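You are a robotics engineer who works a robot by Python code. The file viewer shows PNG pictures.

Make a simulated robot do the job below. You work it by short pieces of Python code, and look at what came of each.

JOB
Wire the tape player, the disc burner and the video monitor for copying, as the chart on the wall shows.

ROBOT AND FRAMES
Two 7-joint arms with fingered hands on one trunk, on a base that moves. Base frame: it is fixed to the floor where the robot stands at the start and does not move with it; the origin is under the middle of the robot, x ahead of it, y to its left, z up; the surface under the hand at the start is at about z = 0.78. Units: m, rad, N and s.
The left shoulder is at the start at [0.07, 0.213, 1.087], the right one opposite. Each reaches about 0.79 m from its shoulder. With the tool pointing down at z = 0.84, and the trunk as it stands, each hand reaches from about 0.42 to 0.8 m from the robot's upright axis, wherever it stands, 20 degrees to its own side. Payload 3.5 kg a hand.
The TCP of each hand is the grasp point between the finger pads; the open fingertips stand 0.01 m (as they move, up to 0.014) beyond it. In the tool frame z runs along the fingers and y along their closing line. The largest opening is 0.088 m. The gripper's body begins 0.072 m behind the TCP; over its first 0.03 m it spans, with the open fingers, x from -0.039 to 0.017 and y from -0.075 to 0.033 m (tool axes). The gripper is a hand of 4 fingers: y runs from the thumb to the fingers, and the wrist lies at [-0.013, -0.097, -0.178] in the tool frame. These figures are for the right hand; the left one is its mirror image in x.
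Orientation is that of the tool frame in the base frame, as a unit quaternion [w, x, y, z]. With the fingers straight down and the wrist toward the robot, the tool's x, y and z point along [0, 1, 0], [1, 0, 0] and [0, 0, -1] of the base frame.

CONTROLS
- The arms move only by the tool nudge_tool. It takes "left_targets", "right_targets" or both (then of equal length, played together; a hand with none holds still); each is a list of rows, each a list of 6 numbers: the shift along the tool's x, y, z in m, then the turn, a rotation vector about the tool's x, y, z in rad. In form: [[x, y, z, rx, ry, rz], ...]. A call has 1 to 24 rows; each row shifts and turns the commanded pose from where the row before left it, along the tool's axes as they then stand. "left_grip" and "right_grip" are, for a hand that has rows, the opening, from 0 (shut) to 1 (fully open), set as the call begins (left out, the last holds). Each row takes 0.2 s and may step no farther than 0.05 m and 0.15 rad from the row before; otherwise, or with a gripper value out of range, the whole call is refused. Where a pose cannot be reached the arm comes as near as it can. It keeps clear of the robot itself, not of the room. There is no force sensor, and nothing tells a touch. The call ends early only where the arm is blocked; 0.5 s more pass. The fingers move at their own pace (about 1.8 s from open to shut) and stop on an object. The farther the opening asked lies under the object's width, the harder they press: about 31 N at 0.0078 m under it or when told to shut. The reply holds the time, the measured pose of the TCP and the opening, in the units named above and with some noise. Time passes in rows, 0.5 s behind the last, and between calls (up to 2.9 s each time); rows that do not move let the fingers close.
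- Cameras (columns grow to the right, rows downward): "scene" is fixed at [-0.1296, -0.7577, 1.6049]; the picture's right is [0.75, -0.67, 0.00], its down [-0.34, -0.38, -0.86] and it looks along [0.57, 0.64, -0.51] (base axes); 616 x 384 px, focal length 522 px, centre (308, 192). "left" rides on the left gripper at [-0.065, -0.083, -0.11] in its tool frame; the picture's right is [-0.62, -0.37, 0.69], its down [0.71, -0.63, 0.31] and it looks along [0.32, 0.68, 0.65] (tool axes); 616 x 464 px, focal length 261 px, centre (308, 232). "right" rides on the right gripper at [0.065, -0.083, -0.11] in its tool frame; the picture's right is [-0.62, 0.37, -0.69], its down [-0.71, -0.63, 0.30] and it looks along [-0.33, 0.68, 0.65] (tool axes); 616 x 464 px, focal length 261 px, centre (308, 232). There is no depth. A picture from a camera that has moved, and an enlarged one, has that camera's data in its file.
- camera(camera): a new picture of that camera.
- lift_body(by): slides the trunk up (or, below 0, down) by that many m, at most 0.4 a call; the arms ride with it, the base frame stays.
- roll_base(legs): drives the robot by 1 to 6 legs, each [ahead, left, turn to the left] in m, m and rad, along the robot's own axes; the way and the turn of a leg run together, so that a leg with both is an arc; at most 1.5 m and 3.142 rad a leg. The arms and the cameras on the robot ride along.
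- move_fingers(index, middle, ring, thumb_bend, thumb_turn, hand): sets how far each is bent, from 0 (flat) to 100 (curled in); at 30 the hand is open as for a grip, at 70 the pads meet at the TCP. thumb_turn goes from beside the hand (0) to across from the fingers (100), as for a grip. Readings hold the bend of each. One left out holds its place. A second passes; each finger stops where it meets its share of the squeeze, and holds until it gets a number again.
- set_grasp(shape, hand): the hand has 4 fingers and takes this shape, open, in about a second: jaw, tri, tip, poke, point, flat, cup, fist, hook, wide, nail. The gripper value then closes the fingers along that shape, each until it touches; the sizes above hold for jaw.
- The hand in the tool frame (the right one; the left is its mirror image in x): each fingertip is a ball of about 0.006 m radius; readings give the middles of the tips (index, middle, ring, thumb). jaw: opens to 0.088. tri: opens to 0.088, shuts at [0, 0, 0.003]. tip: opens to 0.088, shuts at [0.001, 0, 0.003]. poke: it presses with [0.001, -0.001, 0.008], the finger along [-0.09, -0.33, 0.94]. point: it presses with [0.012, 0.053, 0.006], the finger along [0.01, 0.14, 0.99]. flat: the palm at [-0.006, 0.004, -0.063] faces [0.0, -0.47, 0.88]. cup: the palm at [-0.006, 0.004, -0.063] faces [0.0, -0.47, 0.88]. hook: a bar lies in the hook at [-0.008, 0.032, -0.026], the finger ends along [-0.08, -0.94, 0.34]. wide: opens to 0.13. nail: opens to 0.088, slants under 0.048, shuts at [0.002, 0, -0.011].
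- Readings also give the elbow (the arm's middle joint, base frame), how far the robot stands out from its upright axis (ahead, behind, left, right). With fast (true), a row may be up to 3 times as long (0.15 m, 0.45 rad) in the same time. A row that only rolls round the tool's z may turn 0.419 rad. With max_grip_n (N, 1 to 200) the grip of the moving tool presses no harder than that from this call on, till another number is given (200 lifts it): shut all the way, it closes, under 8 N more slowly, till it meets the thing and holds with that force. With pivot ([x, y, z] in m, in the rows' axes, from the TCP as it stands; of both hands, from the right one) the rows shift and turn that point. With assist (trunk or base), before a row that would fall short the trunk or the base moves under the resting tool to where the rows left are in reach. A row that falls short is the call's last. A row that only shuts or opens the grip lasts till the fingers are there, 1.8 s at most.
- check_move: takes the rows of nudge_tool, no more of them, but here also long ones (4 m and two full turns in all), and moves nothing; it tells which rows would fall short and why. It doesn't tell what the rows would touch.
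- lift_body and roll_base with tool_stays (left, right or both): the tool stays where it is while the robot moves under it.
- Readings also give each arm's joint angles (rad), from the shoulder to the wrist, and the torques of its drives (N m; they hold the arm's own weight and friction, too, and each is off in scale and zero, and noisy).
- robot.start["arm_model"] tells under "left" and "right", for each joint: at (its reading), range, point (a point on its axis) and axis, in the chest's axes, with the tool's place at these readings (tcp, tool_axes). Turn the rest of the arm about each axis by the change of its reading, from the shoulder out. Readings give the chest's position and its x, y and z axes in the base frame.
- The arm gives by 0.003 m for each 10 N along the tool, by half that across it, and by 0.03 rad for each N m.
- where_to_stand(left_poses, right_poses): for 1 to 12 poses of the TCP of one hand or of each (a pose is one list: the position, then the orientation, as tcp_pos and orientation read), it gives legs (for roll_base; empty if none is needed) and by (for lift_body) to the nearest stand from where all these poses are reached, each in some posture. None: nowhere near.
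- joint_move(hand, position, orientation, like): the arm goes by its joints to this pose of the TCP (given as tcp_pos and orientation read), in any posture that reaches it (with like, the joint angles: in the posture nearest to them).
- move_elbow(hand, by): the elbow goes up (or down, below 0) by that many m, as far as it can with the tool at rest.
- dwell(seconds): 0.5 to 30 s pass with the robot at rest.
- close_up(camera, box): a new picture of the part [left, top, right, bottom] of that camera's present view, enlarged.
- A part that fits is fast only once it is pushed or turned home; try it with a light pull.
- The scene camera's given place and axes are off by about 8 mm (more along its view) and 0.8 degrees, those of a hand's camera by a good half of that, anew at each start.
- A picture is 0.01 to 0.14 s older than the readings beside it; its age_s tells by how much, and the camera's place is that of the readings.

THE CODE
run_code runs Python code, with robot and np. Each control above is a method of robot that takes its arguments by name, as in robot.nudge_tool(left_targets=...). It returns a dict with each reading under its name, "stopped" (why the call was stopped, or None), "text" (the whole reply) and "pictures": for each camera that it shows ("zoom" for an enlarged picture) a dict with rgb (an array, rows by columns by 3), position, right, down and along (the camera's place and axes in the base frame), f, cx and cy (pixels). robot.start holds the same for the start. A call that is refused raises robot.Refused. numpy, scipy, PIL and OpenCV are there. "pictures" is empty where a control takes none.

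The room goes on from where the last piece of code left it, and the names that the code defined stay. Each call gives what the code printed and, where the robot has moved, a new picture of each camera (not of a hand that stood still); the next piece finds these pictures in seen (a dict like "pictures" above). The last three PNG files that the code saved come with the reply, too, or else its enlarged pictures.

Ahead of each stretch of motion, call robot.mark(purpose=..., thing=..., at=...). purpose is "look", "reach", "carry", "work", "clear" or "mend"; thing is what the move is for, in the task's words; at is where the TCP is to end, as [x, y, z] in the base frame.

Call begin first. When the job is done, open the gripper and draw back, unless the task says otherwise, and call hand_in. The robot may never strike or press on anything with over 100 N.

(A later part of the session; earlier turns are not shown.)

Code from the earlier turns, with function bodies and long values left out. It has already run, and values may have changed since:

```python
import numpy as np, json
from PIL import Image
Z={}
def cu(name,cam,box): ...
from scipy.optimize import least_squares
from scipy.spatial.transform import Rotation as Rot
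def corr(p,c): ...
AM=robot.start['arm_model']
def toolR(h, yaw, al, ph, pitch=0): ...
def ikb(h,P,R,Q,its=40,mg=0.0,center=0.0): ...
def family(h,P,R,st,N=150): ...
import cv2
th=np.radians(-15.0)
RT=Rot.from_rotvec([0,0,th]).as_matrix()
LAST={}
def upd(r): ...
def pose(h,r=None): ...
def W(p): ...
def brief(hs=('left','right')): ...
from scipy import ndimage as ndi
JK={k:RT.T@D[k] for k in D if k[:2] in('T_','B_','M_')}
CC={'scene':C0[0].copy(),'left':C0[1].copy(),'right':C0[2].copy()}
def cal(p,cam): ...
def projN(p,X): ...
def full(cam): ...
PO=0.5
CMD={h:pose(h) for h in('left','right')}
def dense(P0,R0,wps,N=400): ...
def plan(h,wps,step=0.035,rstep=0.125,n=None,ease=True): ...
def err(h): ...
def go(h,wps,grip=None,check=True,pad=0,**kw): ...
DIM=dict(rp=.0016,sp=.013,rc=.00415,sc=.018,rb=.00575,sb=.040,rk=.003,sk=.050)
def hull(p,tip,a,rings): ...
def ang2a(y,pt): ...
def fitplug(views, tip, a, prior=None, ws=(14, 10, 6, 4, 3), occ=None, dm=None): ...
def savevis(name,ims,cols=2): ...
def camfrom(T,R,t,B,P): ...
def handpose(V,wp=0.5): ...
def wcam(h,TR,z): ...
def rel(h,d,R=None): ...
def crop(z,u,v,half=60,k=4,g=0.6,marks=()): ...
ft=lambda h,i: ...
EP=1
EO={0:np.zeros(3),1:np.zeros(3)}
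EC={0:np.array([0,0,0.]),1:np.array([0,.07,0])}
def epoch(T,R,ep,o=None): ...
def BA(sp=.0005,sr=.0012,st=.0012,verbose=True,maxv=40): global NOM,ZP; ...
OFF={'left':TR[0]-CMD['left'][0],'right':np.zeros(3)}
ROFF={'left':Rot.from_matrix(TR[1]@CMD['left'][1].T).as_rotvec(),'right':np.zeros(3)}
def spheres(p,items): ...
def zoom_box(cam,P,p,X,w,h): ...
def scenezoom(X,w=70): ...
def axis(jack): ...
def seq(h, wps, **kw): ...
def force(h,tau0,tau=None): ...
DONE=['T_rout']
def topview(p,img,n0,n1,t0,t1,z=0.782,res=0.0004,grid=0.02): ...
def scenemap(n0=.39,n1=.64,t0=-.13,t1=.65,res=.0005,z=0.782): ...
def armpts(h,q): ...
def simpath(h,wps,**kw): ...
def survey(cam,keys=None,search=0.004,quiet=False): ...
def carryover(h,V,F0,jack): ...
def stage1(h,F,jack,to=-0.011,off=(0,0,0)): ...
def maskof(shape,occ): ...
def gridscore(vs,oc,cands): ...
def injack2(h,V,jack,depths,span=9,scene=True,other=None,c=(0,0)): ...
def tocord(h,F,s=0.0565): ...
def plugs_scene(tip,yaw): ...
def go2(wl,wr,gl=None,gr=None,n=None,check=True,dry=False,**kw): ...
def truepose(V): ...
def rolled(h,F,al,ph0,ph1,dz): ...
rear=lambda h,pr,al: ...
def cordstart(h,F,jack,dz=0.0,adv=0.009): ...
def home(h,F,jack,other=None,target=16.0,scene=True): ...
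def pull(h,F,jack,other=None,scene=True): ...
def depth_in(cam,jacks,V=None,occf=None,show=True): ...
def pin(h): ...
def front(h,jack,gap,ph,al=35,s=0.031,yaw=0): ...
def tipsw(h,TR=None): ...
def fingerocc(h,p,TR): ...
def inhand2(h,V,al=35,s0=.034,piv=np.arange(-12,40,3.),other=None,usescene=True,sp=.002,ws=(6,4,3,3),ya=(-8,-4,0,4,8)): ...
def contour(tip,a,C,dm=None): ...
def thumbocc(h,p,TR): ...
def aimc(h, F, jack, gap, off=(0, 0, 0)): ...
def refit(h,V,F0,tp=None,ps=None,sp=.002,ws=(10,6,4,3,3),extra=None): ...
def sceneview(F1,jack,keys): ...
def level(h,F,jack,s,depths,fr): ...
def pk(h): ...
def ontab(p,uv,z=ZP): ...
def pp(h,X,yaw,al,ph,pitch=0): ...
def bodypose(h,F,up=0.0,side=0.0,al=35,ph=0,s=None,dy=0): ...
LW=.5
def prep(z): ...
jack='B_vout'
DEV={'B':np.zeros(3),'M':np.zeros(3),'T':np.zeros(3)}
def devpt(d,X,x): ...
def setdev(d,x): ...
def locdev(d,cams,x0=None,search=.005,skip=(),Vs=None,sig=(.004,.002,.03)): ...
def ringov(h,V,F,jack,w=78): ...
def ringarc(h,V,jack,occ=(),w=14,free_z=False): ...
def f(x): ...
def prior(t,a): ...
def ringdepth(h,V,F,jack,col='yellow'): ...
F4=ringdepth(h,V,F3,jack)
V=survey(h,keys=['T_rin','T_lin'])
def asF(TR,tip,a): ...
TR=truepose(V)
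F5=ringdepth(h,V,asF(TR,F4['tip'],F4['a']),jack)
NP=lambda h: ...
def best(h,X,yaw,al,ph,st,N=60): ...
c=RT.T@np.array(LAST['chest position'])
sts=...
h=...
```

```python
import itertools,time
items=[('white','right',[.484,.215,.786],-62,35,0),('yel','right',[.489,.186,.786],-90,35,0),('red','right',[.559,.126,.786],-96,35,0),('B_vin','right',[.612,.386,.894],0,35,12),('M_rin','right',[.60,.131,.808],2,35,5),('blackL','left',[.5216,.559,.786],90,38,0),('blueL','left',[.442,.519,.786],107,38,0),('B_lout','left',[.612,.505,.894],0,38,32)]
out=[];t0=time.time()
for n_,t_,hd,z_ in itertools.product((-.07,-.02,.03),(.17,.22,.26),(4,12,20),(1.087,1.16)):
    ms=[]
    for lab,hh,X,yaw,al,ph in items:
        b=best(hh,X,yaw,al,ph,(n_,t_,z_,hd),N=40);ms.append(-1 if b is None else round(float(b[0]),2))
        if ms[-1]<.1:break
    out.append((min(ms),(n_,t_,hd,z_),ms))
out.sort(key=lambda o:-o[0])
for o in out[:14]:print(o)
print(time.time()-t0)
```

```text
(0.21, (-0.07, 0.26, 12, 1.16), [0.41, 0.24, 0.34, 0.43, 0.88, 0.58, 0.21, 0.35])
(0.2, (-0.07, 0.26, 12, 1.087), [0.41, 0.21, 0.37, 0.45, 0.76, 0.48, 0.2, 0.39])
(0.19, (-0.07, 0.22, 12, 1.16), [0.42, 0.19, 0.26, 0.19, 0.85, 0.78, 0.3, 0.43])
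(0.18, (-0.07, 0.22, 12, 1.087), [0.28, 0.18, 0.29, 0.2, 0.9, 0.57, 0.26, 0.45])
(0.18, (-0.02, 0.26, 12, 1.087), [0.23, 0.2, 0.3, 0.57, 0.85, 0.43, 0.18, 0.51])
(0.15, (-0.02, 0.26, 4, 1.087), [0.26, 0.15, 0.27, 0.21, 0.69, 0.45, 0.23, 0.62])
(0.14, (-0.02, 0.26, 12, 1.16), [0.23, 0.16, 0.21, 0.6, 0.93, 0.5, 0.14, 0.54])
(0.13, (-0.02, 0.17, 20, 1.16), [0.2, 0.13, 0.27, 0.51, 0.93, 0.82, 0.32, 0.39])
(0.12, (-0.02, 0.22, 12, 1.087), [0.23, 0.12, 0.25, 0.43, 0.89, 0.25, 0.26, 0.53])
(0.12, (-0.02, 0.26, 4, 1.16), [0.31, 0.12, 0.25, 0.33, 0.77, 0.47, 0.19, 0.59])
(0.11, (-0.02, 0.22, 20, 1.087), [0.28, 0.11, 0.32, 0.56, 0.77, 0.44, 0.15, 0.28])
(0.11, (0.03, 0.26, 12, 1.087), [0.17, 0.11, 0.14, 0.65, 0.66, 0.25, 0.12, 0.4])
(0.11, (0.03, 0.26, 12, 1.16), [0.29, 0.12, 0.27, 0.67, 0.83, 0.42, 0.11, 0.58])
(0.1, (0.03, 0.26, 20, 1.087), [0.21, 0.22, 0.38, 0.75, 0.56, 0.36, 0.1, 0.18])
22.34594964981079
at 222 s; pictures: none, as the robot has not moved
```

```python
def simfull(h,q,seqs,st0,st1=None,n=12):
    # seqs: list of (P,R) at stand st0; then the stand glides to st1 under the last pose
    res=[]
    def one(q,P,R,st):
        c=np.array(st[:3]);B=Rot.from_rotvec([0,0,np.radians(st[3])]).as_matrix()
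        Q,e,pts=ikb(h,(B.T@(P-c))[None],(B.T@R)[None],q[None],its=14,mg=.02);Wp=pts[0]@B.T+c;res.append((Q[0],e[0],Wp));return Q[0]
    for P,R in seqs:q=one(q,P,R,st0)
    if st1 is not None:
        for k in np.linspace(0,1,n)[1:]:q=one(q,*seqs[-1],np.array(st0)*(1-k)+np.array(st1)*k)
    lo,hi=np.array(AM[h]['range']).T
    print('  max t elb %.3f j5 %.3f wr %.3f'%tuple(max(r[2][i,1] for r in res) for i in(3,4,5)),'err %.4f'%max(r[1] for r in res),'margin %.2f'%min(np.minimum(r[0]-lo,hi-r[0]).min() for r in res),'q',np.round(q,2),'elb',np.round(res[-1][2][3],2));return q
def tp_(h,X,yaw,al,ph,pitch=0):R=toolR(h,yaw,al,ph,pitch);return np.array(X)-R@NP(h),R
def path(P0,wps):
    P,R=dense(P0[0],P0[1],wps);i=np.linspace(0,len(P)-1,14).astype(int);return [(P[k],R[int(k)].as_matrix()) for k in i]
st0=(c[0],c[1],1.087,9.33);st1=(-.042,.238,1.087,12)
h='left';ql=np.array(LAST['left_joint angles'])
for X,yaw,ph in(([.50,.52,.93],50,15),([.50,.50,.93],55,15),([.52,.53,.94],55,25)):
    wait=tp_(h,X,yaw,38,ph);print(X,yaw)
    q1=simfull(h,ql,path(pose(h),[tp_(h,[.595,.552,.915],5,32,40),wait]),st0,st1)
    bl=tp_(h,[.5216,.559,.786],90,38,0);q2=simfull(h,q1,path(wait,[bl]),st1)
    br=tp_(h,[.612,.469,.894],0,36,35);q3=simfull(h,q2,path(bl,[tp_(h,[.52,.53,.92],45,38,20),br]),st1)
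    bu=tp_(h,[.442,.519,.786],107,38,0);q4=simfull(h,q3,path(br,[tp_(h,[.5,.5,.9],60,38,15),bu]),st1)
    bo=tp_(h,[.612,.505,.894],0,36,35);q5=simfull(h,q4,path(bu,[tp_(h,[.5,.52,.92],50,38,20),bo]),st1)
h='right';print('right');qr=np.array(LAST['right_joint angles'])
q1=simfull(h,qr,[pose(h)],st0,st1);p0=pose(h)
for X,yaw,Jt,ph in(([.484,.215,.786],-62,[.612,.35,.894],15),([.489,.186,.786],-90,[.612,.386,.894],12),([.559,.126,.786],-96,[.612,.314,.894],15),([.595,.028,.786],-96,[.60,.167,.808],5)):
    a=tp_(h,X,yaw,35,0);q1=simfull(h,q1,path(p0,[a]),st1);p0=tp_(h,Jt,0,35,ph);q1=simfull(h,q1,path(a,[p0]),st1)
```

```text
[0.5, 0.52, 0.93] 50
  max t elb 0.527 j5 0.508 wr 0.525 err 0.0000 margin 0.43 q [ 2.41  0.11  0.37  1.76  0.35  0.04 -1.25] elb [0.19 0.53 1.29]
  max t elb 0.527 j5 0.480 wr 0.487 err 0.0000 margin 0.36 q [ 1.89 -0.05  0.4   1.41  0.78  0.35 -0.48] elb [0.27 0.49 1.15]
  max t elb 0.521 j5 0.489 wr 0.496 err 0.0000 margin 0.30 q [ 2.02 -0.1   0.22  0.99  0.01 -0.55 -2.01] elb [0.26 0.48 1.19]
  max t elb 0.499 j5 0.470 wr 0.466 err 0.0000 margin 0.18 q [ 1.92 -0.23  0.46  1.59  1.11  0.18  0.05] elb [0.27 0.44 1.16]
  max t elb 0.522 j5 0.503 wr 0.502 err 0.0000 margin 0.18 q [ 2.01 -0.02  0.25  0.97  0.03 -0.57 -2.11] elb [0.26 0.5  1.19]
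[0.5, 0.5, 0.93] 55
  max t elb 0.504 j5 0.507 wr 0.525 err 0.0000 margin 0.44 q [ 2.4   0.04  0.41  1.74  0.44  0.02 -1.1 ] elb [0.19 0.5  1.29]
  max t elb 0.504 j5 0.447 wr 0.468 err 0.0000 margin 0.34 q [ 1.89 -0.06  0.38  1.41  0.77  0.33 -0.46] elb [0.27 0.49 1.16]
  max t elb 0.515 j5 0.489 wr 0.496 err 0.0000 margin 0.29 q [ 2.02 -0.11  0.2   0.99 -0.02 -0.55 -1.99] elb [0.26 0.48 1.19]
  max t elb 0.494 j5 0.471 wr 0.466 err 0.0000 margin 0.16 q [ 1.93 -0.24  0.44  1.6   1.09  0.17  0.06] elb [0.27 0.44 1.16]
  max t elb 0.517 j5 0.504 wr 0.502 err 0.0000 margin 0.16 q [ 2.01 -0.03  0.22  0.97  0.   -0.57 -2.08] elb [0.26 0.5  1.19]
[0.52, 0.53, 0.94] 55
  max t elb 0.487 j5 0.508 wr 0.525 err 0.0000 margin 0.37 q [ 2.35 -0.04  0.34  1.51  0.47 -0.25 -1.23] elb [0.21 0.49 1.27]
  max t elb 0.492 j5 0.451 wr 0.472 err 0.0000 margin 0.33 q [ 1.9  -0.07  0.36  1.41  0.76  0.33 -0.45] elb [0.27 0.49 1.16]
  max t elb 0.513 j5 0.489 wr 0.496 err 0.0000 margin 0.28 q [ 2.02 -0.12  0.19  0.99 -0.04 -0.55 -1.97] elb [0.26 0.48 1.19]
  max t elb 0.491 j5 0.472 wr 0.466 err 0.0000 margin 0.15 q [ 1.94 -0.25  0.43  1.6   1.08  0.16  0.07] elb [0.27 0.43 1.16]
  max t elb 0.514 j5 0.504 wr 0.502 err 0.0000 margin 0.15 q [ 2.01 -0.04  0.21  0.97 -0.02 -0.57 -2.06] elb [0.26 0.5  1.19]
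right
  max t elb 0.035 j5 0.204 wr 0.201 err 0.0000 margin 0.12 q [ 2.11  0.29  0.77  2.12  0.82  0.65 -0.73] elb [0.33 0.03 1.22]
  max t elb 0.120 j5 0.272 wr 0.244 err 0.0000 margin 0.27 q [ 1.88  0.01  0.74  1.82  1.2   0.6  -0.2 ] elb [0.35 0.12 1.16]
  max t elb 0.120 j5 0.272 wr 0.294 err 0.0000 margin 0.27 q [ 2.    0.    0.65  1.14  0.35 -0.25 -1.74] elb [0.34 0.12 1.19]
  max t elb 0.144 j5 0.310 wr 0.294 err 0.0000 margin 0.02 q [ 1.8  -0.07  0.78  1.55  1.45  0.29  0.08] elb [0.34 0.14 1.13]
  max t elb 0.145 j5 0.312 wr 0.321 err 0.0000 margin 0.02 q [ 1.95 -0.06  0.69  1.03  0.34 -0.27 -1.72] elb [0.34 0.14 1.18]
  max t elb 0.137 j5 0.290 wr 0.321 err 0.0000 margin 0.11 q [ 1.74  0.08  0.76  1.29  1.35  0.32 -0.2 ] elb [0.36 0.1  1.12]
  max t elb 0.100 j5 0.259 wr 0.258 err 0.0000 margin 0.11 q [ 2.03  0.12  0.68  1.25  0.36 -0.21 -1.82] elb [0.34 0.08 1.2 ]
  max t elb 0.082 j5 0.230 wr 0.258 err 0.0000 margin 0.29 q [ 1.77  0.33  0.7   1.31  1.18  0.41 -0.42] elb [0.36 0.03 1.12]
  max t elb 0.025 j5 0.153 wr 0.122 err 0.0000 margin 0.29 q [ 1.98  0.5   0.36  1.52 -0.16 -0.06 -1.98] elb [ 0.34 -0.03  1.17]
at 222 s; pictures: none, as the robot has not moved
```

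```python
h='left'
wait=pp(h,[.50,.51,.935],45,38,15)
robot.mark(purpose='clear',thing="green cable's left plug",at=[float(x) for x in W(wait[0])])
zt=CMD[h][1][:,2]
rows,out=plan(h,[rel(h,-zt*.024),pp(h,[.555,.545,.935],18,35,32),wait],step=.03,rstep=.14)
r0=CMD[h][1];d=r0.T@np.array([.001,0,0])
rows=[[*map(float,d),0,0,0],[*map(float,-d),0,0,0]]+rows
upd(robot.nudge_tool(left_targets=rows,left_grip=0.2,max_grip_n=7));CMD[h]=out[-1];print(err(h),LAST['stopped']);brief(('left',))
Vl=survey('left');VR=survey('right')
cu('b','right',[380,0,483,78]);Z['c']=scenezoom(JK['B_vout']-[.012,0,0],70)
savevis('g',[(255*(Z[k]['rgb']/255.)**.55).astype('u1') for k in'bc'],3)
```

```text
(array([-1.1419,  0.8892,  0.9613]), array([ 1.1957, -5.0225,  3.8785])) None
t 224.9 stopped None base [-0.0045  0.0723] 9.33 out [0.607, 0.265, 0.428, 0.277] chest z 1.0862
left [0.5029 0.5182 0.9268] gap 0.0179 q [2.569, 0.524, 0.016, 1.803, 0.113, -0.051, -1.74] elb [0.1613 0.4621 1.2864] 
   tips [[-0.0016, 0.0154, -0.01], [0.007, -0.0024, -0.0403], [0.0211, -0.0057, -0.0456], [-0.0019, -0.0158, -0.0108]] [71.0, 93.0, 95.0, 50.0, 100.0]
left rings {'T_vin': ([0.1, -0.8], 1.0), 'T_lin': ([0.0, -0.8], 1.0), 'T_rin': ([-0.0, -0.8], 1.0)}
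right rings {'B_vin': ([-1.0, -0.2], 1.0), 'B_lin': ([-0.9, -0.0], 0.88), 'T_vin': ([-1.3, 0.0], 1.0), 'T_lin': ([-1.1, 0.0], 1.0), 'M_lin': ([-0.8, 0.2], 1.0), 'M_rin': ([-0.9, 0.3], 1.0), 'M_vout': ([-0.8, 0.4], 0.97), 'B_lout': ([-1.1, -0.5], 1.0), 'B_rout': ([-1.2, -0.4], 0.93)}
at 236 s; pictures: scene, left, g.png
```

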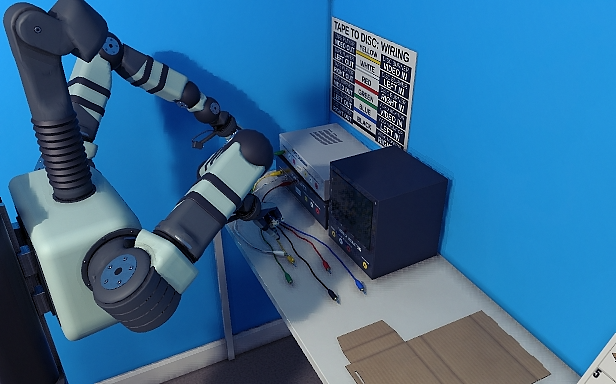

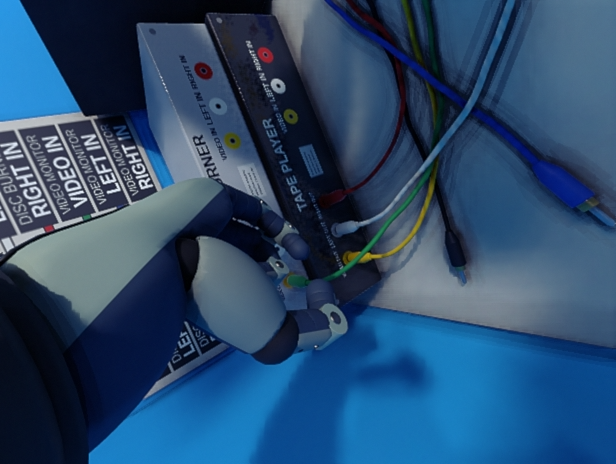

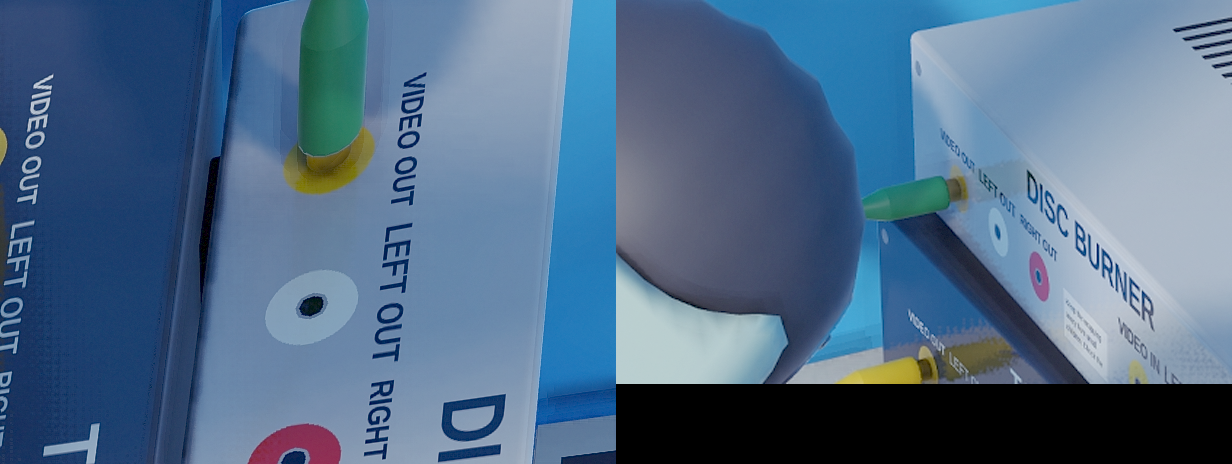

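```python
x=locdev('B',['scene','right','left'],search=.004,Vs={'left':Vl,'right':VR})
print({k:np.round(v,4).tolist() for k,v in JK.items() if k[0]=='B'})
print(depth_in('right',['B_vout'],V=dict(VR,ob={k:v for k,v in VR['ob'].items()})))
ql=np.array(LAST['left_joint angles']);simfull('left',ql,[pose('left')],st0,st1)
R=pose('left')[1];Q,Wp=family('left',pose('left')[0],R,st1,200);o=np.argsort(Wp[:,3,2])[::8]
for i in o:print(np.round(Q[i],2),np.round(Wp[i,3],3),np.round(Wp[i,4],3))
```

```text
B shift mm [6.4 1.1] deg -2.32 [('s', 'B_rin', [-0.0, 0.2]), ('r', 'B_vin', [0.2, 0.1]), ('r', 'B_lin', [0.1, 0.1]), ('r', 'B_lout', [0.3, -0.0]), ('r', 'B_rout', [0.3, -0.0]), ('l', 'B_vin', [-0.0, 0.1]), ('l', 'B_lin', [0.0, 0.1]), ('l', 'B_rin', [0.1, -0.1])]
{'B_vin': [0.6305, 0.3871, 0.8938], 'B_lin': [0.6292, 0.3511, 0.8938], 'B_rin': [0.6279, 0.3153, 0.8938], 'B_vout': [0.6362, 0.5419, 0.8938], 'B_lout': [0.6348, 0.506, 0.8938], 'B_rout': [0.6335, 0.4702, 0.8938]}
right depths {'B_vout': np.float64(11.9)}
{'B_vout': np.float64(11.9)}
  max t elb 0.532 j5 0.484 wr 0.487 err 0.0000 margin 0.41 q [ 2.43  0.13  0.37  1.78  0.3   0.03 -1.33] elb [0.18 0.53 1.29]
[ 0.87  0.14  2.55  1.68 -1.16  1.88  1.32] [0.21  0.535 0.916] [0.369 0.443 1.043]
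[ 0.87  0.14  2.55  1.68 -1.16  1.88  1.32] [0.21  0.535 0.916] [0.369 0.443 1.043]
[ 0.92  0.18  2.46  1.64 -1.34  1.92  1.22] [0.216 0.544 0.928] [0.375 0.439 1.043]
[ 1.52  0.57  1.94  1.62  1.44  0.57 -1.97] [0.21  0.647 1.084] [0.372 0.513 1.159]
[ 1.52  0.57  1.94  1.62  1.43  0.56 -1.97] [0.21  0.647 1.085] [0.372 0.512 1.159]
[ 1.73  0.6   1.61  1.66  1.25  0.42 -1.87] [0.202 0.652 1.13 ] [0.366 0.503 1.159]
[ 2.04  0.54  1.13  1.71  0.96  0.24 -1.71] [0.192 0.636 1.197] [0.358 0.492 1.158]
[ 2.39  0.21  0.47  1.78  0.41  0.05 -1.38] [0.182 0.552 1.284] [0.349 0.484 1.152]
[ 2.47 -0.37 -0.2   1.78 -0.35  0.04 -0.95] [0.191 0.4   1.287] [0.349 0.482 1.151]
[ 2.48 -0.32 -0.14  1.78 -0.28  0.03 -0.99] [0.19  0.414 1.292] [0.348 0.482 1.151]
[ 2.49 -0.17  0.03  1.79 -0.08  0.01 -1.1 ] [0.186 0.452 1.301] [0.347 0.483 1.15 ]
at 247 s; pictures: depth.png
```

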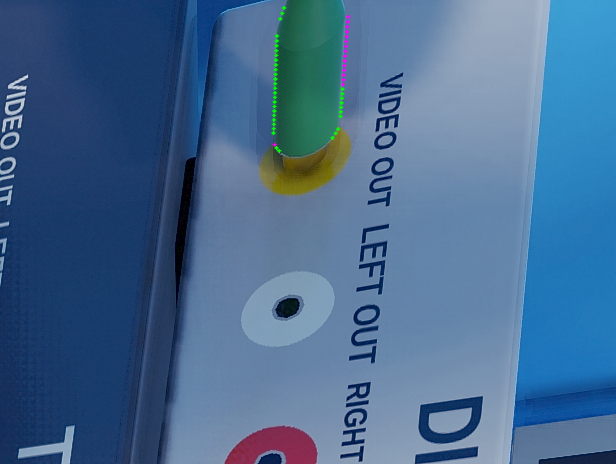

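```python
def homecheck(cam,jacks,V=None,occf=None,lw=1.0):
    global LW
    old=LW;LW=lw;ims=[];out={}
    for jack in jacks:
        J=JK[jack];ax=axis(jack)
        if cam=='scene':z=scenezoom(J-0.012*ax,40);p=cal(z,'scene')
        else:
            TR=truepose(V);P=full(cam);p0=wcam(cam,TR,P);w=max(78,0.075*p0['f']/((J-p0['position'])@p0['along']));z=zoom_box(cam,P,p0,J-0.015*ax,w,w*.753);p=wcam(cam,TR,z)
        G_=cv2.GaussianBlur(prep(z),(0,0),.8);e1=np.cross([0,0,1],ax);t=np.linspace(0,6.283,120,endpoint=False)[:,None];U=np.cos(t)*e1+np.sin(t)*np.array([0,0,1])
        oc=occf(p) if occf else []
        M=ndi.binary_dilation(maskof(G_.shape,oc+[hull(p,J+.012*ax,ax,[(DIM['sp'],DIM['rc']),(DIM['sc'],DIM['rb']),(DIM['sb'],DIM['rb'])])]),iterations=4);H,Wd=M.shape
        def samp(uv):return np.stack([ndi.map_coordinates(G_[...,c],[uv[:,1]-PO,uv[:,0]-PO],order=1,mode='nearest') for c in range(3)],-1)
        ui,uo=projN(p,J+.0082*U),projN(p,J+.00886*U);ok=~M[np.clip(ui[:,1].astype(int),0,H-1),np.clip(ui[:,0].astype(int),0,Wd-1)];ui,uo=ui[ok],uo[ok]
        ppm=p['f']/((J-p['position'])@p['along'])*.001
        sc=lambda d:np.minimum(np.linalg.norm(samp(ui+d)-samp(uo+d),axis=1),40).mean()
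        g=np.arange(-1.5*ppm,1.5*ppm,.15*ppm);d=max((np.array([a,b]) for a in g for b in g),key=sc)
        g=np.arange(-.2*ppm,.2*ppm,.03*ppm);d=max((d+np.array([a,b]) for a in g for b in g),key=sc)
        q=dict(p);q['cx']+=d[0];q['cy']+=d[1];oc=oc+[spheres(q,[(J+.0005*ax,.0045),(J+.014*ax,.0022)])]
        y0=np.degrees(np.arctan2(ax[1],ax[0]));c=[(J+dd/1000*a,a) for dd in(6,8,9,10,11,12,13,14) for y in(-3,0,3) for pt in(-3,-1,1,3) for a in[ang2a(np.radians(y0+y),np.radians(pt))]]
        t_,a=c[int(gridscore([(q,z)],[oc],c).argmax())];dm=dict(DIM,rb=.00603,rk=.003,rc=.00415)
        F=fitplug([(q,z)],t_,a,ws=(5,3,3),occ=[oc],dm=dm,prior=lambda t,a:np.r_[((J-t)-((J-t)@a)*a)/.0001,(a-ax)/.015]);out[jack]=round(float((F['tip']-J)@ax*1000),1)
        u,v=projN(q,J-0.008*ax);hf=int(ppm*18);ims.append(np.array(Image.fromarray(crop(z,u,v,hf,4,marks=[(*w_,.1) for w_ in projN(q,contour(F['tip'],F['a'],q['position'],dm)[0])[::2]]+[(*w_,.1) for w_ in projN(q,J+.00853*U[::4])])).resize((464,464),Image.BICUBIC)))
    LW=old;print(cam,'depths',out);return ims
ims=homecheck('scene',['B_vout','T_vout','T_rout'])+homecheck('right',['B_vout','T_vout','T_lout'],VR)
Image.fromarray(np.vstack([np.hstack(ims[:3]),np.hstack(ims[3:])])).save('depth.png')
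```

```text
scene depths {'B_vout': 12.7, 'T_vout': 13.1, 'T_rout': 13.2}
right depths {'B_vout': 12.6, 'T_vout': 13.5, 'T_lout': 13.4}
at 260 s; pictures: depth.png
```

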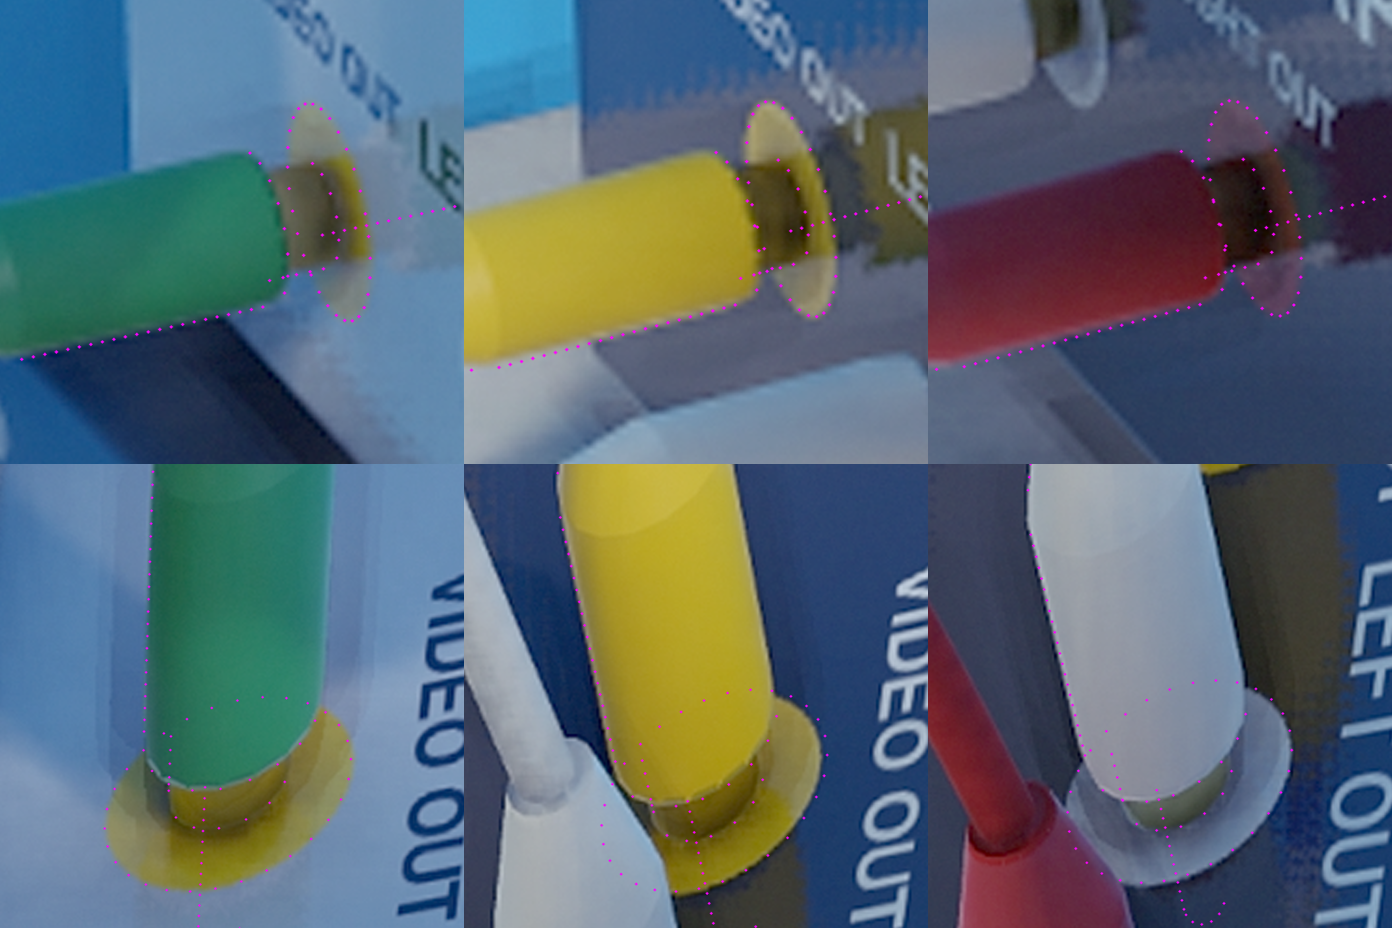

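```python
h='left';jack='B_vout';J=JK[jack];ax=axis(jack);yj=np.degrees(np.arctan2(ax[1],ax[0]))
X=J+(.0127-.036)*ax;R=toolR(h,yj-.7,41,38)
wps=[pp(h,[.565,.54,.935],15,39,32),pp(h,X-R[:,2]*.022,yj,41,38),pp(h,X+[0,0,-.0003],yj-.7,41,38)]
res=simpath(h,wps,step=.03,rstep=.14)
robot.mark(purpose='mend',thing="green cable's left plug, not quite home",at=[float(x) for x in W(wps[-1][0])])
go(h,wps,grip=.23,step=.025,rstep=.14)
V=survey(h,keys=['T_rin','T_lin','B_rin','B_lin']);TR=truepose(V)
LW=.5;F4=ringdepth(h,V,asF(TR,J+.0127*ax,ax),jack)
m=TR[0]+TR[1]@pk(h);e=m-F4['tip'];print('s',-e@ax,'off',e-(e@F4['a'])*F4['a'],'vs JK',(m-J)-((m-J)@ax)*ax,ft(h,0),ft(h,3))
```

```text
max t {'elb': np.float64(0.463), 'j5': np.float64(0.533), 'wr': np.float64(0.541), 'j7': np.float64(0.534), 'cam': np.float64(0.594), 'tcp': np.float64(0.547)} min cam z 0.97 err 0.0 q end [ 2.03  0.4   0.02  0.98 -0.25 -0.61 -2.44]
every row is in reach
9 rows; off mm [0.2 1.  2.8] mrad [ 1.3 -4.2  4.7] stopped None | []
left rings {'T_rin': ([1.7, 0.9], 0.98), 'T_lin': ([1.4, 0.9], 1.0)}
depth by ring mm 12.3 score 21.7 ring-JK [ 0.4 -0.5 -0.3] dir [-3.   0.6] inl 0.83
s 0.03691241745439286 off [0.0001 0.002  0.001 ] vs JK [0.0001 0.0022 0.0005] [-0.002   0.0167 -0.0101] [-0.0019 -0.0158 -0.0108]
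at 268 s; pictures: scene, left, fit.png
```

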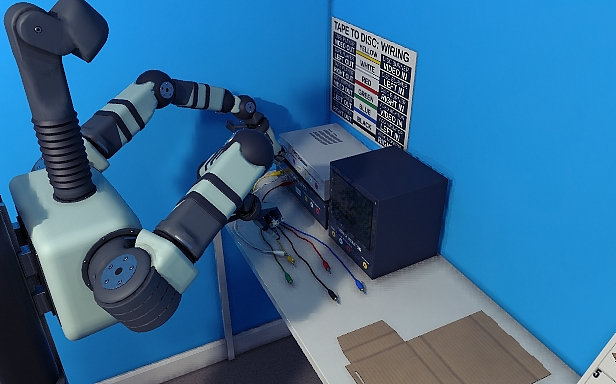

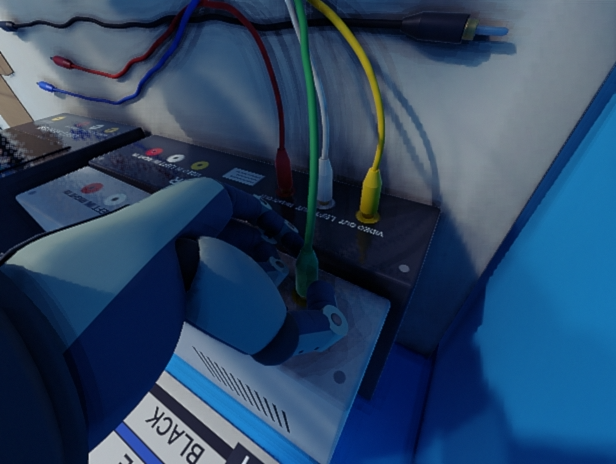

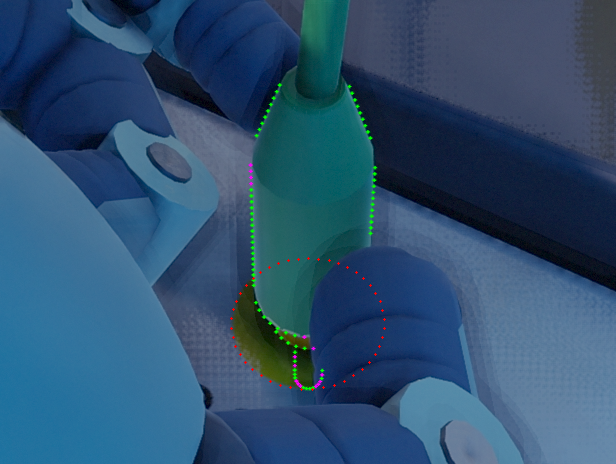

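```python
tau0=np.array(LAST[h+'_joint torques'])
robot.mark(purpose='work',thing="green cable's left plug into the disc burner's VIDEO OUT",at=[float(x) for x in W(CMD[h][0]+[.02,0,0])])
w=rel(h,[.0012,-.0022,-.0008])
seq(h,[w]*4,left_grip=0.0,max_grip_n=20);print(force(h,tau0)[0],LAST['left_finger_gap'])
p0=pose(h)[0]
Rz=lambda d:Rot.from_rotvec([0,0,np.radians(d)]).as_matrix()
seq(h,[rel(h,np.array([d,-.0002*d/.018,0]),Rz(-1.2*d/.018)@CMD[h][1]) for d in(.002,.006,.010,.013,.016,.018)]);f=force(h,tau0)[0];print('force',f,LAST['left_finger_gap'],pose(h)[0]-p0)
V=survey(h,keys=['T_rin','T_lin','T_vin']);VR=survey('right',keys=['T_vin','T_lin','M_lin','M_rin'],quiet=True)
x=locdev('B',['right','left'],x0=DEV['B']+[.005,0,-.02],search=.005,Vs={'left':V,'right':VR})
TR=truepose(V);J=JK[jack];ax=axis(jack);print(J);F5=ringdepth(h,V,asF(TR,J+.013*ax,ax),jack)
```

```text
4 rows; off mm [-0.6  0.8  2. ] mrad [-0.5 -4.2  3.9] stopped None tau [17.45, -2.56, 0.65, -5.51, -0.31, 0.44, -0.01] tips [-0.0042  0.0072 -0.0089] [-0.0022 -0.0121 -0.0121]
[-0.6313  0.252   2.3856] 0.0065
6 rows; off mm [-3.7  2.8  1. ] mrad [-0.9  5.7  5.2] stopped None tau [20.45, -6.15, 3.04, -7.6, -1.39, 1.72, -0.22] tips [-0.0032  0.0066 -0.0105] [-0.0039 -0.0102 -0.0135]
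force [ 6.893  -1.5898  4.4464] 0.0066 [ 0.015   0.0017 -0.001 ]
left rings {'T_rin': ([-0.4, 0.1], 1.0)}
B shift mm [10.8  0.4] deg -3.75 [('r', 'B_vin', [0.1, -0.0]), ('r', 'B_lin', [0.0, 0.0])]
[0.6433 0.5411 0.8938]
depth by ring mm 13.8 score 18.2 ring-JK [ 1.2  0.1 -0.5] dir [-2.2 -0.5] inl 0.91
at 284 s; pictures: scene, left, fit.png
```

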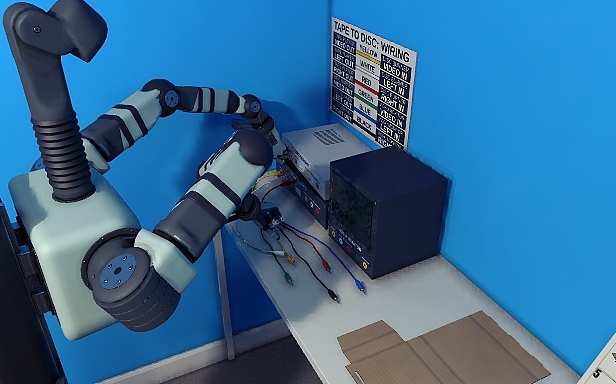

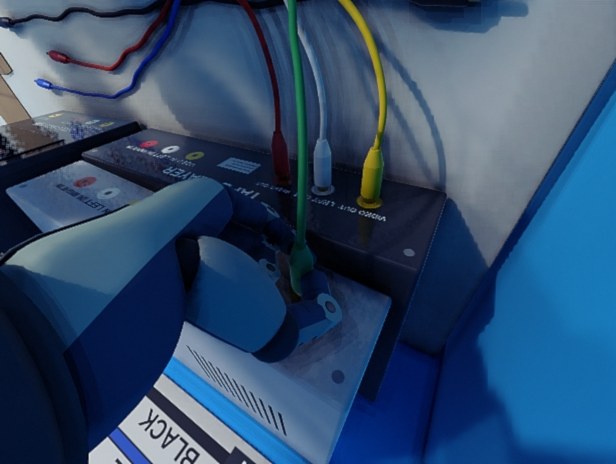

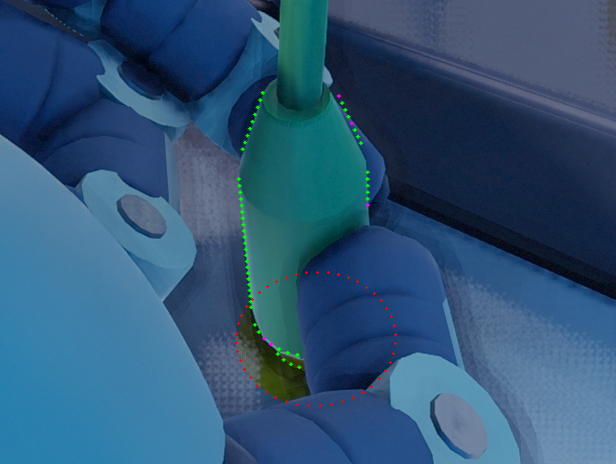

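```python
lat=np.array([0,.001,-.002])
seq(h,[rel(h,-ax*.009*k+lat*k) for k in(.35,.7,1)]);print('force',force(h,tau0)[0],LAST['left_finger_gap'])
cu('a',h,[260,215,376,302])
TRn=pose(h);Fa=dict(tip=J+.001*ax+.0134*ax,a=ax,TR=(TRn[0],TRn[1]))
w=tocord(h,Fa);d=w[0]-CMD[h][0];print(d)
seq(h,[rel(h,d*k) for k in(0,0,.15,.6,1)],left_grip=.2,max_grip_n=7)
V=survey(h,keys=['T_rin','T_lin','T_vin']);VR=survey('right',keys=['T_vin','T_lin','M_lin','M_rin'],quiet=True)
x=locdev('B',['scene','right','left'],search=.004,Vs={'left':V,'right':VR})
TR=truepose(V);J=JK[jack];ax=axis(jack);print(J);F5=ringdepth(h,V,asF(TR,J+.013*ax,ax),jack)
ims=homecheck('scene',['B_vout'],occf=lambda p:fingerocc(h,p,TR))+homecheck('right',['B_vout'],VR,occf=lambda p:fingerocc(h,p,TR))
savevis('depth',ims+[(255*(Z['a']['rgb']/255.)**.55).astype('u1')],3)
```

```text
3 rows; off mm [2.7 0.5 3.1] mrad [-0.5 -5.1  3.4] stopped None tau [16.81, -2.45, 1.0, -4.21, -0.55, -0.41, 0.11] tips [-0.0043  0.0061 -0.011 ] [-0.0016 -0.0111 -0.0119]
force [-5.2797 -2.3423  3.0762] 0.0046
[-0.0236 -0.0006  0.001 ]
5 rows; off mm [-2.1  1.3  2.8] mrad [-2.9 -4.4  3.2] stopped None tau [15.15, -3.33, 1.0, -4.7, -0.29, 0.18, 0.08] tips [-0.0017  0.0147 -0.0111] [-0.0019 -0.0169 -0.0117]
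left rings {'T_rin': ([-0.2, 0.4], 0.99), 'T_lin': ([-0.4, 0.2], 0.99)}
B shift mm [ 9.9 -0.2] deg -3.97 [('r', 'B_vin', [0.0, 0.0]), ('r', 'B_lin', [-0.0, 0.0]), ('r', 'B_lout', [0.2, 0.0])]
[0.6428 0.5405 0.8938]
depth by ring mm 19.1 score 3.8 ring-JK [-3.4  0.2  0.4] dir [-3.3  0.6] inl 0.94
scene depths {'B_vout': 13.3}
right depths {'B_vout': 6.1}
at 308 s; pictures: scene, left, fit.png, depth.png
```

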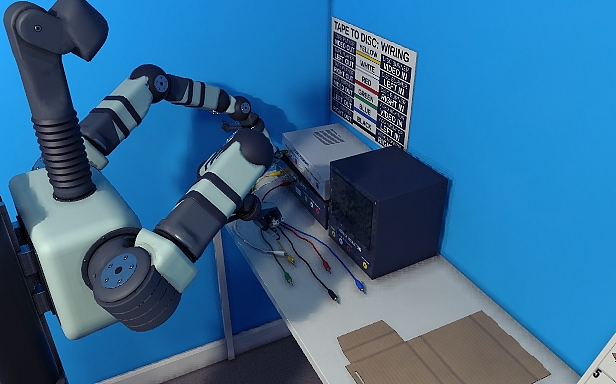

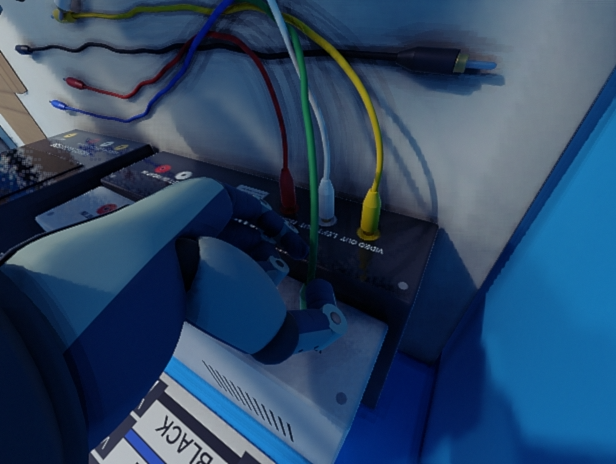

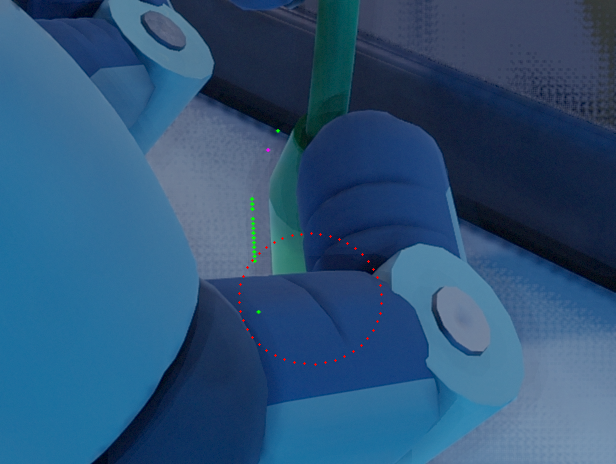

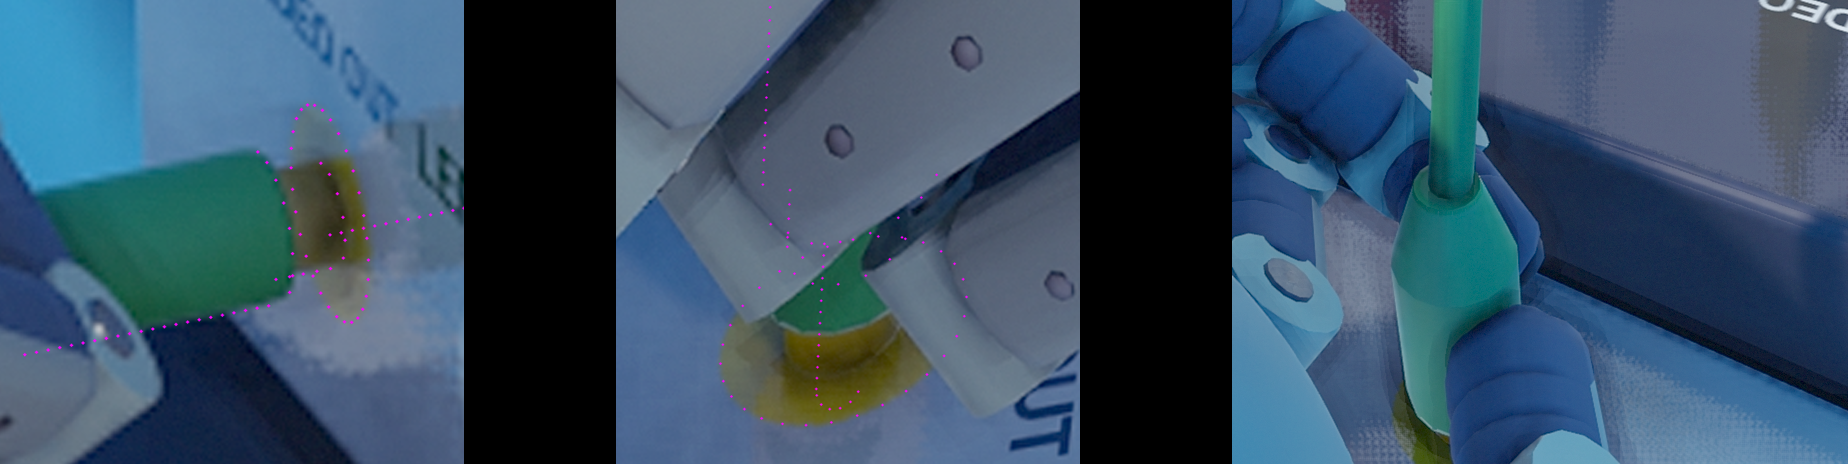

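```python
h='left'
wait=pp(h,[.50,.50,.94],47,38,17)
robot.mark(purpose='clear',thing="green cable's left plug",at=[float(x) for x in W(wait[0])])
zt=CMD[h][1][:,2]
go(h,[rel(h,-zt*.022),pp(h,[.56,.54,.937],15,39,32),wait],step=.035,rstep=.14)
brief()
b=RT.T[:2,:2]@LAST['robot x, y, heading'][:2];hd=LAST['robot x, y, heading'][2]-th
tgt=np.array([-.036,.238]);dh=np.radians(12)-hd;a_=hd+dh/2;dd=tgt-b;leg=[float(dd@[np.cos(a_),np.sin(a_)]),float(dd@[-np.sin(a_),np.cos(a_)]),float(dh)];print(leg)
assert LAST['left_elbow'] is not None and (RT.T@LAST['left_elbow'])[1]<.47
robot.mark(purpose='reach',thing="white cable's right plug",at=[float(x) for x in W(pose('right')[0])])
r=upd(robot.roll_base(legs=[leg],tool_stays='both'));print(r['text'][:300]);brief();print(err('left'),err('right'))
```

```text
9 rows; off mm [ 0.  -0.6  1.4] mrad [-4.  -4.1  0.9] stopped None | []
t 311.3 stopped None base [-0.0045  0.0723] 9.33 out [0.606, 0.265, 0.415, 0.277] chest z 1.088
left [0.5036 0.507  0.9323] gap 0.0197 q [2.569, 0.476, 0.054, 1.815, 0.183, -0.045, -1.677] elb [0.1699 0.4487 1.2914] 
   tips [[-0.0017, 0.0147, -0.0111], [0.0072, -0.003, -0.04], [0.0204, -0.0063, -0.0465], [-0.0019, -0.0169, -0.0117]] [71.0, 93.0, 95.0, 50.0, 100.0]
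right [0.4688 0.2245 0.8385] gap 0.0 q [2.016, -0.274, 1.011, 1.674, 1.063, 0.424, -0.485] elb [0.3349 0.015  1.1918] 
   tips [[0.0022, 0.002, 0.0027], [-0.0069, -0.0033, -0.0428], [-0.0204, -0.0046, -0.0499], [-0.0031, -0.0043, 0.0032]] [70.0, 96.0, 98.0, 70.0, 100.0]
[-0.0003277737830477724, 0.1686658323860037, 0.046640122440170156]
clock: 315.8
left_tcp_pos: [0.618, 0.3615, 0.9333]
left_orientation: [-0.225, 0.912, 0.213, 0.269]
left_finger_gap: 0.0197
left_shape: nail
left_bend: [71.0, 93.0, 95.0, 50.0, 100.0]
left_fingertips: [[-0.0017, 0.0147, -0.0111], [0.0072, -0.003, -0.04], [0.0204, -0.0063, -0.0465], [-0.0019, -0.0169,
t 315.8 stopped None base [-0.0406  0.2379] 12.59 out [0.617, 0.265, 0.28, 0.346] chest z 1.0877
left [0.5034 0.5091 0.9333] gap 0.0197 q [2.466, 0.066, 0.384, 1.794, 0.351, -0.007, -1.248] elb [0.1843 0.5131 1.2993] 
   tips [[-0.0017, 0.0147, -0.0111], [0.0072, -0.003, -0.04], [0.0204, -0.0063, -0.0465], [-0.0019, -0.0169, -0.0117]] [71.0, 93.0, 95.0, 50.0, 100.0]
right [0.4693 0.2264 0.8396] gap 0.0 q [2.122, 0.286, 0.784, 2.159, 0.859, 0.665, -0.679] elb [0.3402 0.0358 1.2223] 
   tips [[0.0022, 0.002, 0.0027], [-0.0069, -0.0033, -0.0428], [-0.0204, -0.0046, -0.0499], [-0.0031, -0.0043, 0.0032]] [70.0, 96.0, 98.0, 70.0, 100.0]
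(array([-0.2154,  1.467 ,  2.383 ]), array([1.8862, 0.0515, 5.7287])) (array([-1.6998,  1.3775,  0.1   ]), array([-0.1775, -0.1758,  9.3483]))
at 316 s; pictures: scene, left
```

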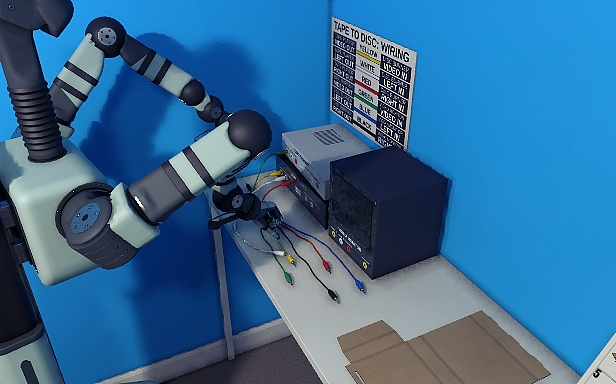

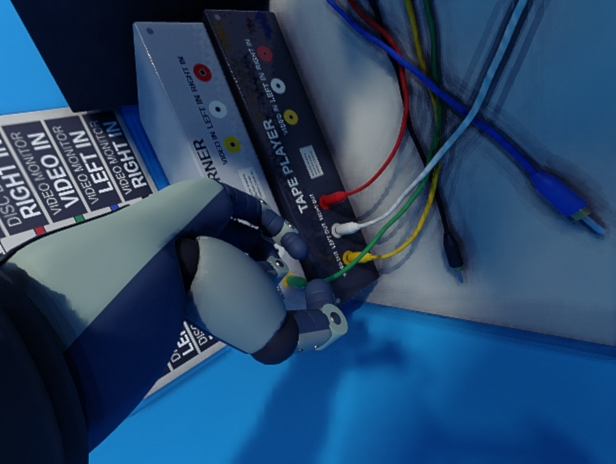

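```python
EP=2;EO[2]=np.zeros(3);EC[2]=np.array([-.04,.238,0.])
ks=['T_vin','T_lin','T_rin','M_vin','M_lin','M_rin','M_vout']
Vl=survey('left',keys=ks,search=.006);VR=survey('right',keys=ks,search=.006)
def f(x):
    r=[x[:2]/.004,[x[2]/.006]]
    for i,V_ in enumerate((Vl,VR)):
        hh=V_['cam'];T,R=epoch(*handpose(V_),2,x[:3]);e=x[3+6*i:9+6*i];T=T+e[:3];R=Rot.from_rotvec(e[3:]).as_matrix()@R;r+=[e[:3]/.0005,e[3:]/.0012]
        p=corr(camfrom(T,R,*NOM[hh],{}),CC[hh])
        for k in V_['ob']:
            d=JK[k]-p['position'];z=d@p['along'];r.append((np.array([d@p['right'],d@p['down']])/z-V_['ob'][k][0])*1400/.4)
    return np.concatenate(r)
def f2(x):
    r=f(x);r[:2]=x[:2]/.004;return r
s=least_squares(f,np.zeros(15),x_scale=.001,loss='soft_l1');print(np.round(s.x*1000,1),np.round(np.abs(s.fun).max(),1));EO[2]=s.x[:3]
x=locdev('B',['scene','right','left'],search=.004,Vs={'left':Vl,'right':VR});print({k:np.round(v,4).tolist() for k,v in JK.items() if k[0]=='B'})
for hh,V_ in(('left',Vl),('right',VR)):print(hh,truepose(V_)[0]-CMD[hh][0],Rot.from_matrix(truepose(V_)[1]@CMD[hh][1].T).as_rotvec())
TO=truepose(VR);Pr=full('right');pr=wcam('right',TO,Pr)
B=topview(pr,Pr['rgb'],.39,.64,-.02,.45,z=.785,res=.0004)
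Image.fromarray(B).save('map.png');Image.fromarray(scenemap(t1=.45,t0=-.05,z=.785,res=.0004)).save('map2.png')
```

```text
left rings {'T_vin': ([0.0, 0.6], 1.0), 'T_lin': ([0.1, 0.7], 1.0), 'T_rin': ([0.1, 0.7], 1.0)}
right rings {'T_vin': ([0.7, -0.9], 1.0), 'T_lin': ([0.7, -0.9], 1.0), 'M_lin': ([0.3, -0.7], 1.0), 'M_rin': ([0.1, -0.6], 1.0), 'M_vout': ([0.0, -0.5], 0.97)}
[ 0.1  0.3 -0.6 -0.4  0.2 -0.4  0.6  0.5 -0.4  0.4 -0.2  0.   0.6 -0.1 -0.2] 1.2
B shift mm [12.   1.1] deg -3.47 [('r', 'B_vin', [0.2, 0.0]), ('r', 'B_lin', [0.2, -0.1]), ('r', 'B_lout', [0.4, -0.0]), ('l', 'B_vin', [-0.1, 0.1]), ('l', 'B_lin', [-0.1, 0.0]), ('l', 'B_rin', [-0.0, -0.1])]
{'B_vin': [0.6352, 0.3872, 0.8938], 'B_lin': [0.6332, 0.3512, 0.8938], 'B_rin': [0.6312, 0.3155, 0.8938], 'B_vout': [0.644, 0.5418, 0.8938], 'B_lout': [0.6419, 0.506, 0.8938], 'B_rout': [0.6399, 0.4702, 0.8938]}
left [-0.0006  0.0018  0.002 ] [0.0028 0.0004 0.0044]
right [-0.0013  0.0012 -0.0006] [ 0.0001 -0.0016  0.0083]
at 335 s; pictures: map.png, map2.png
```

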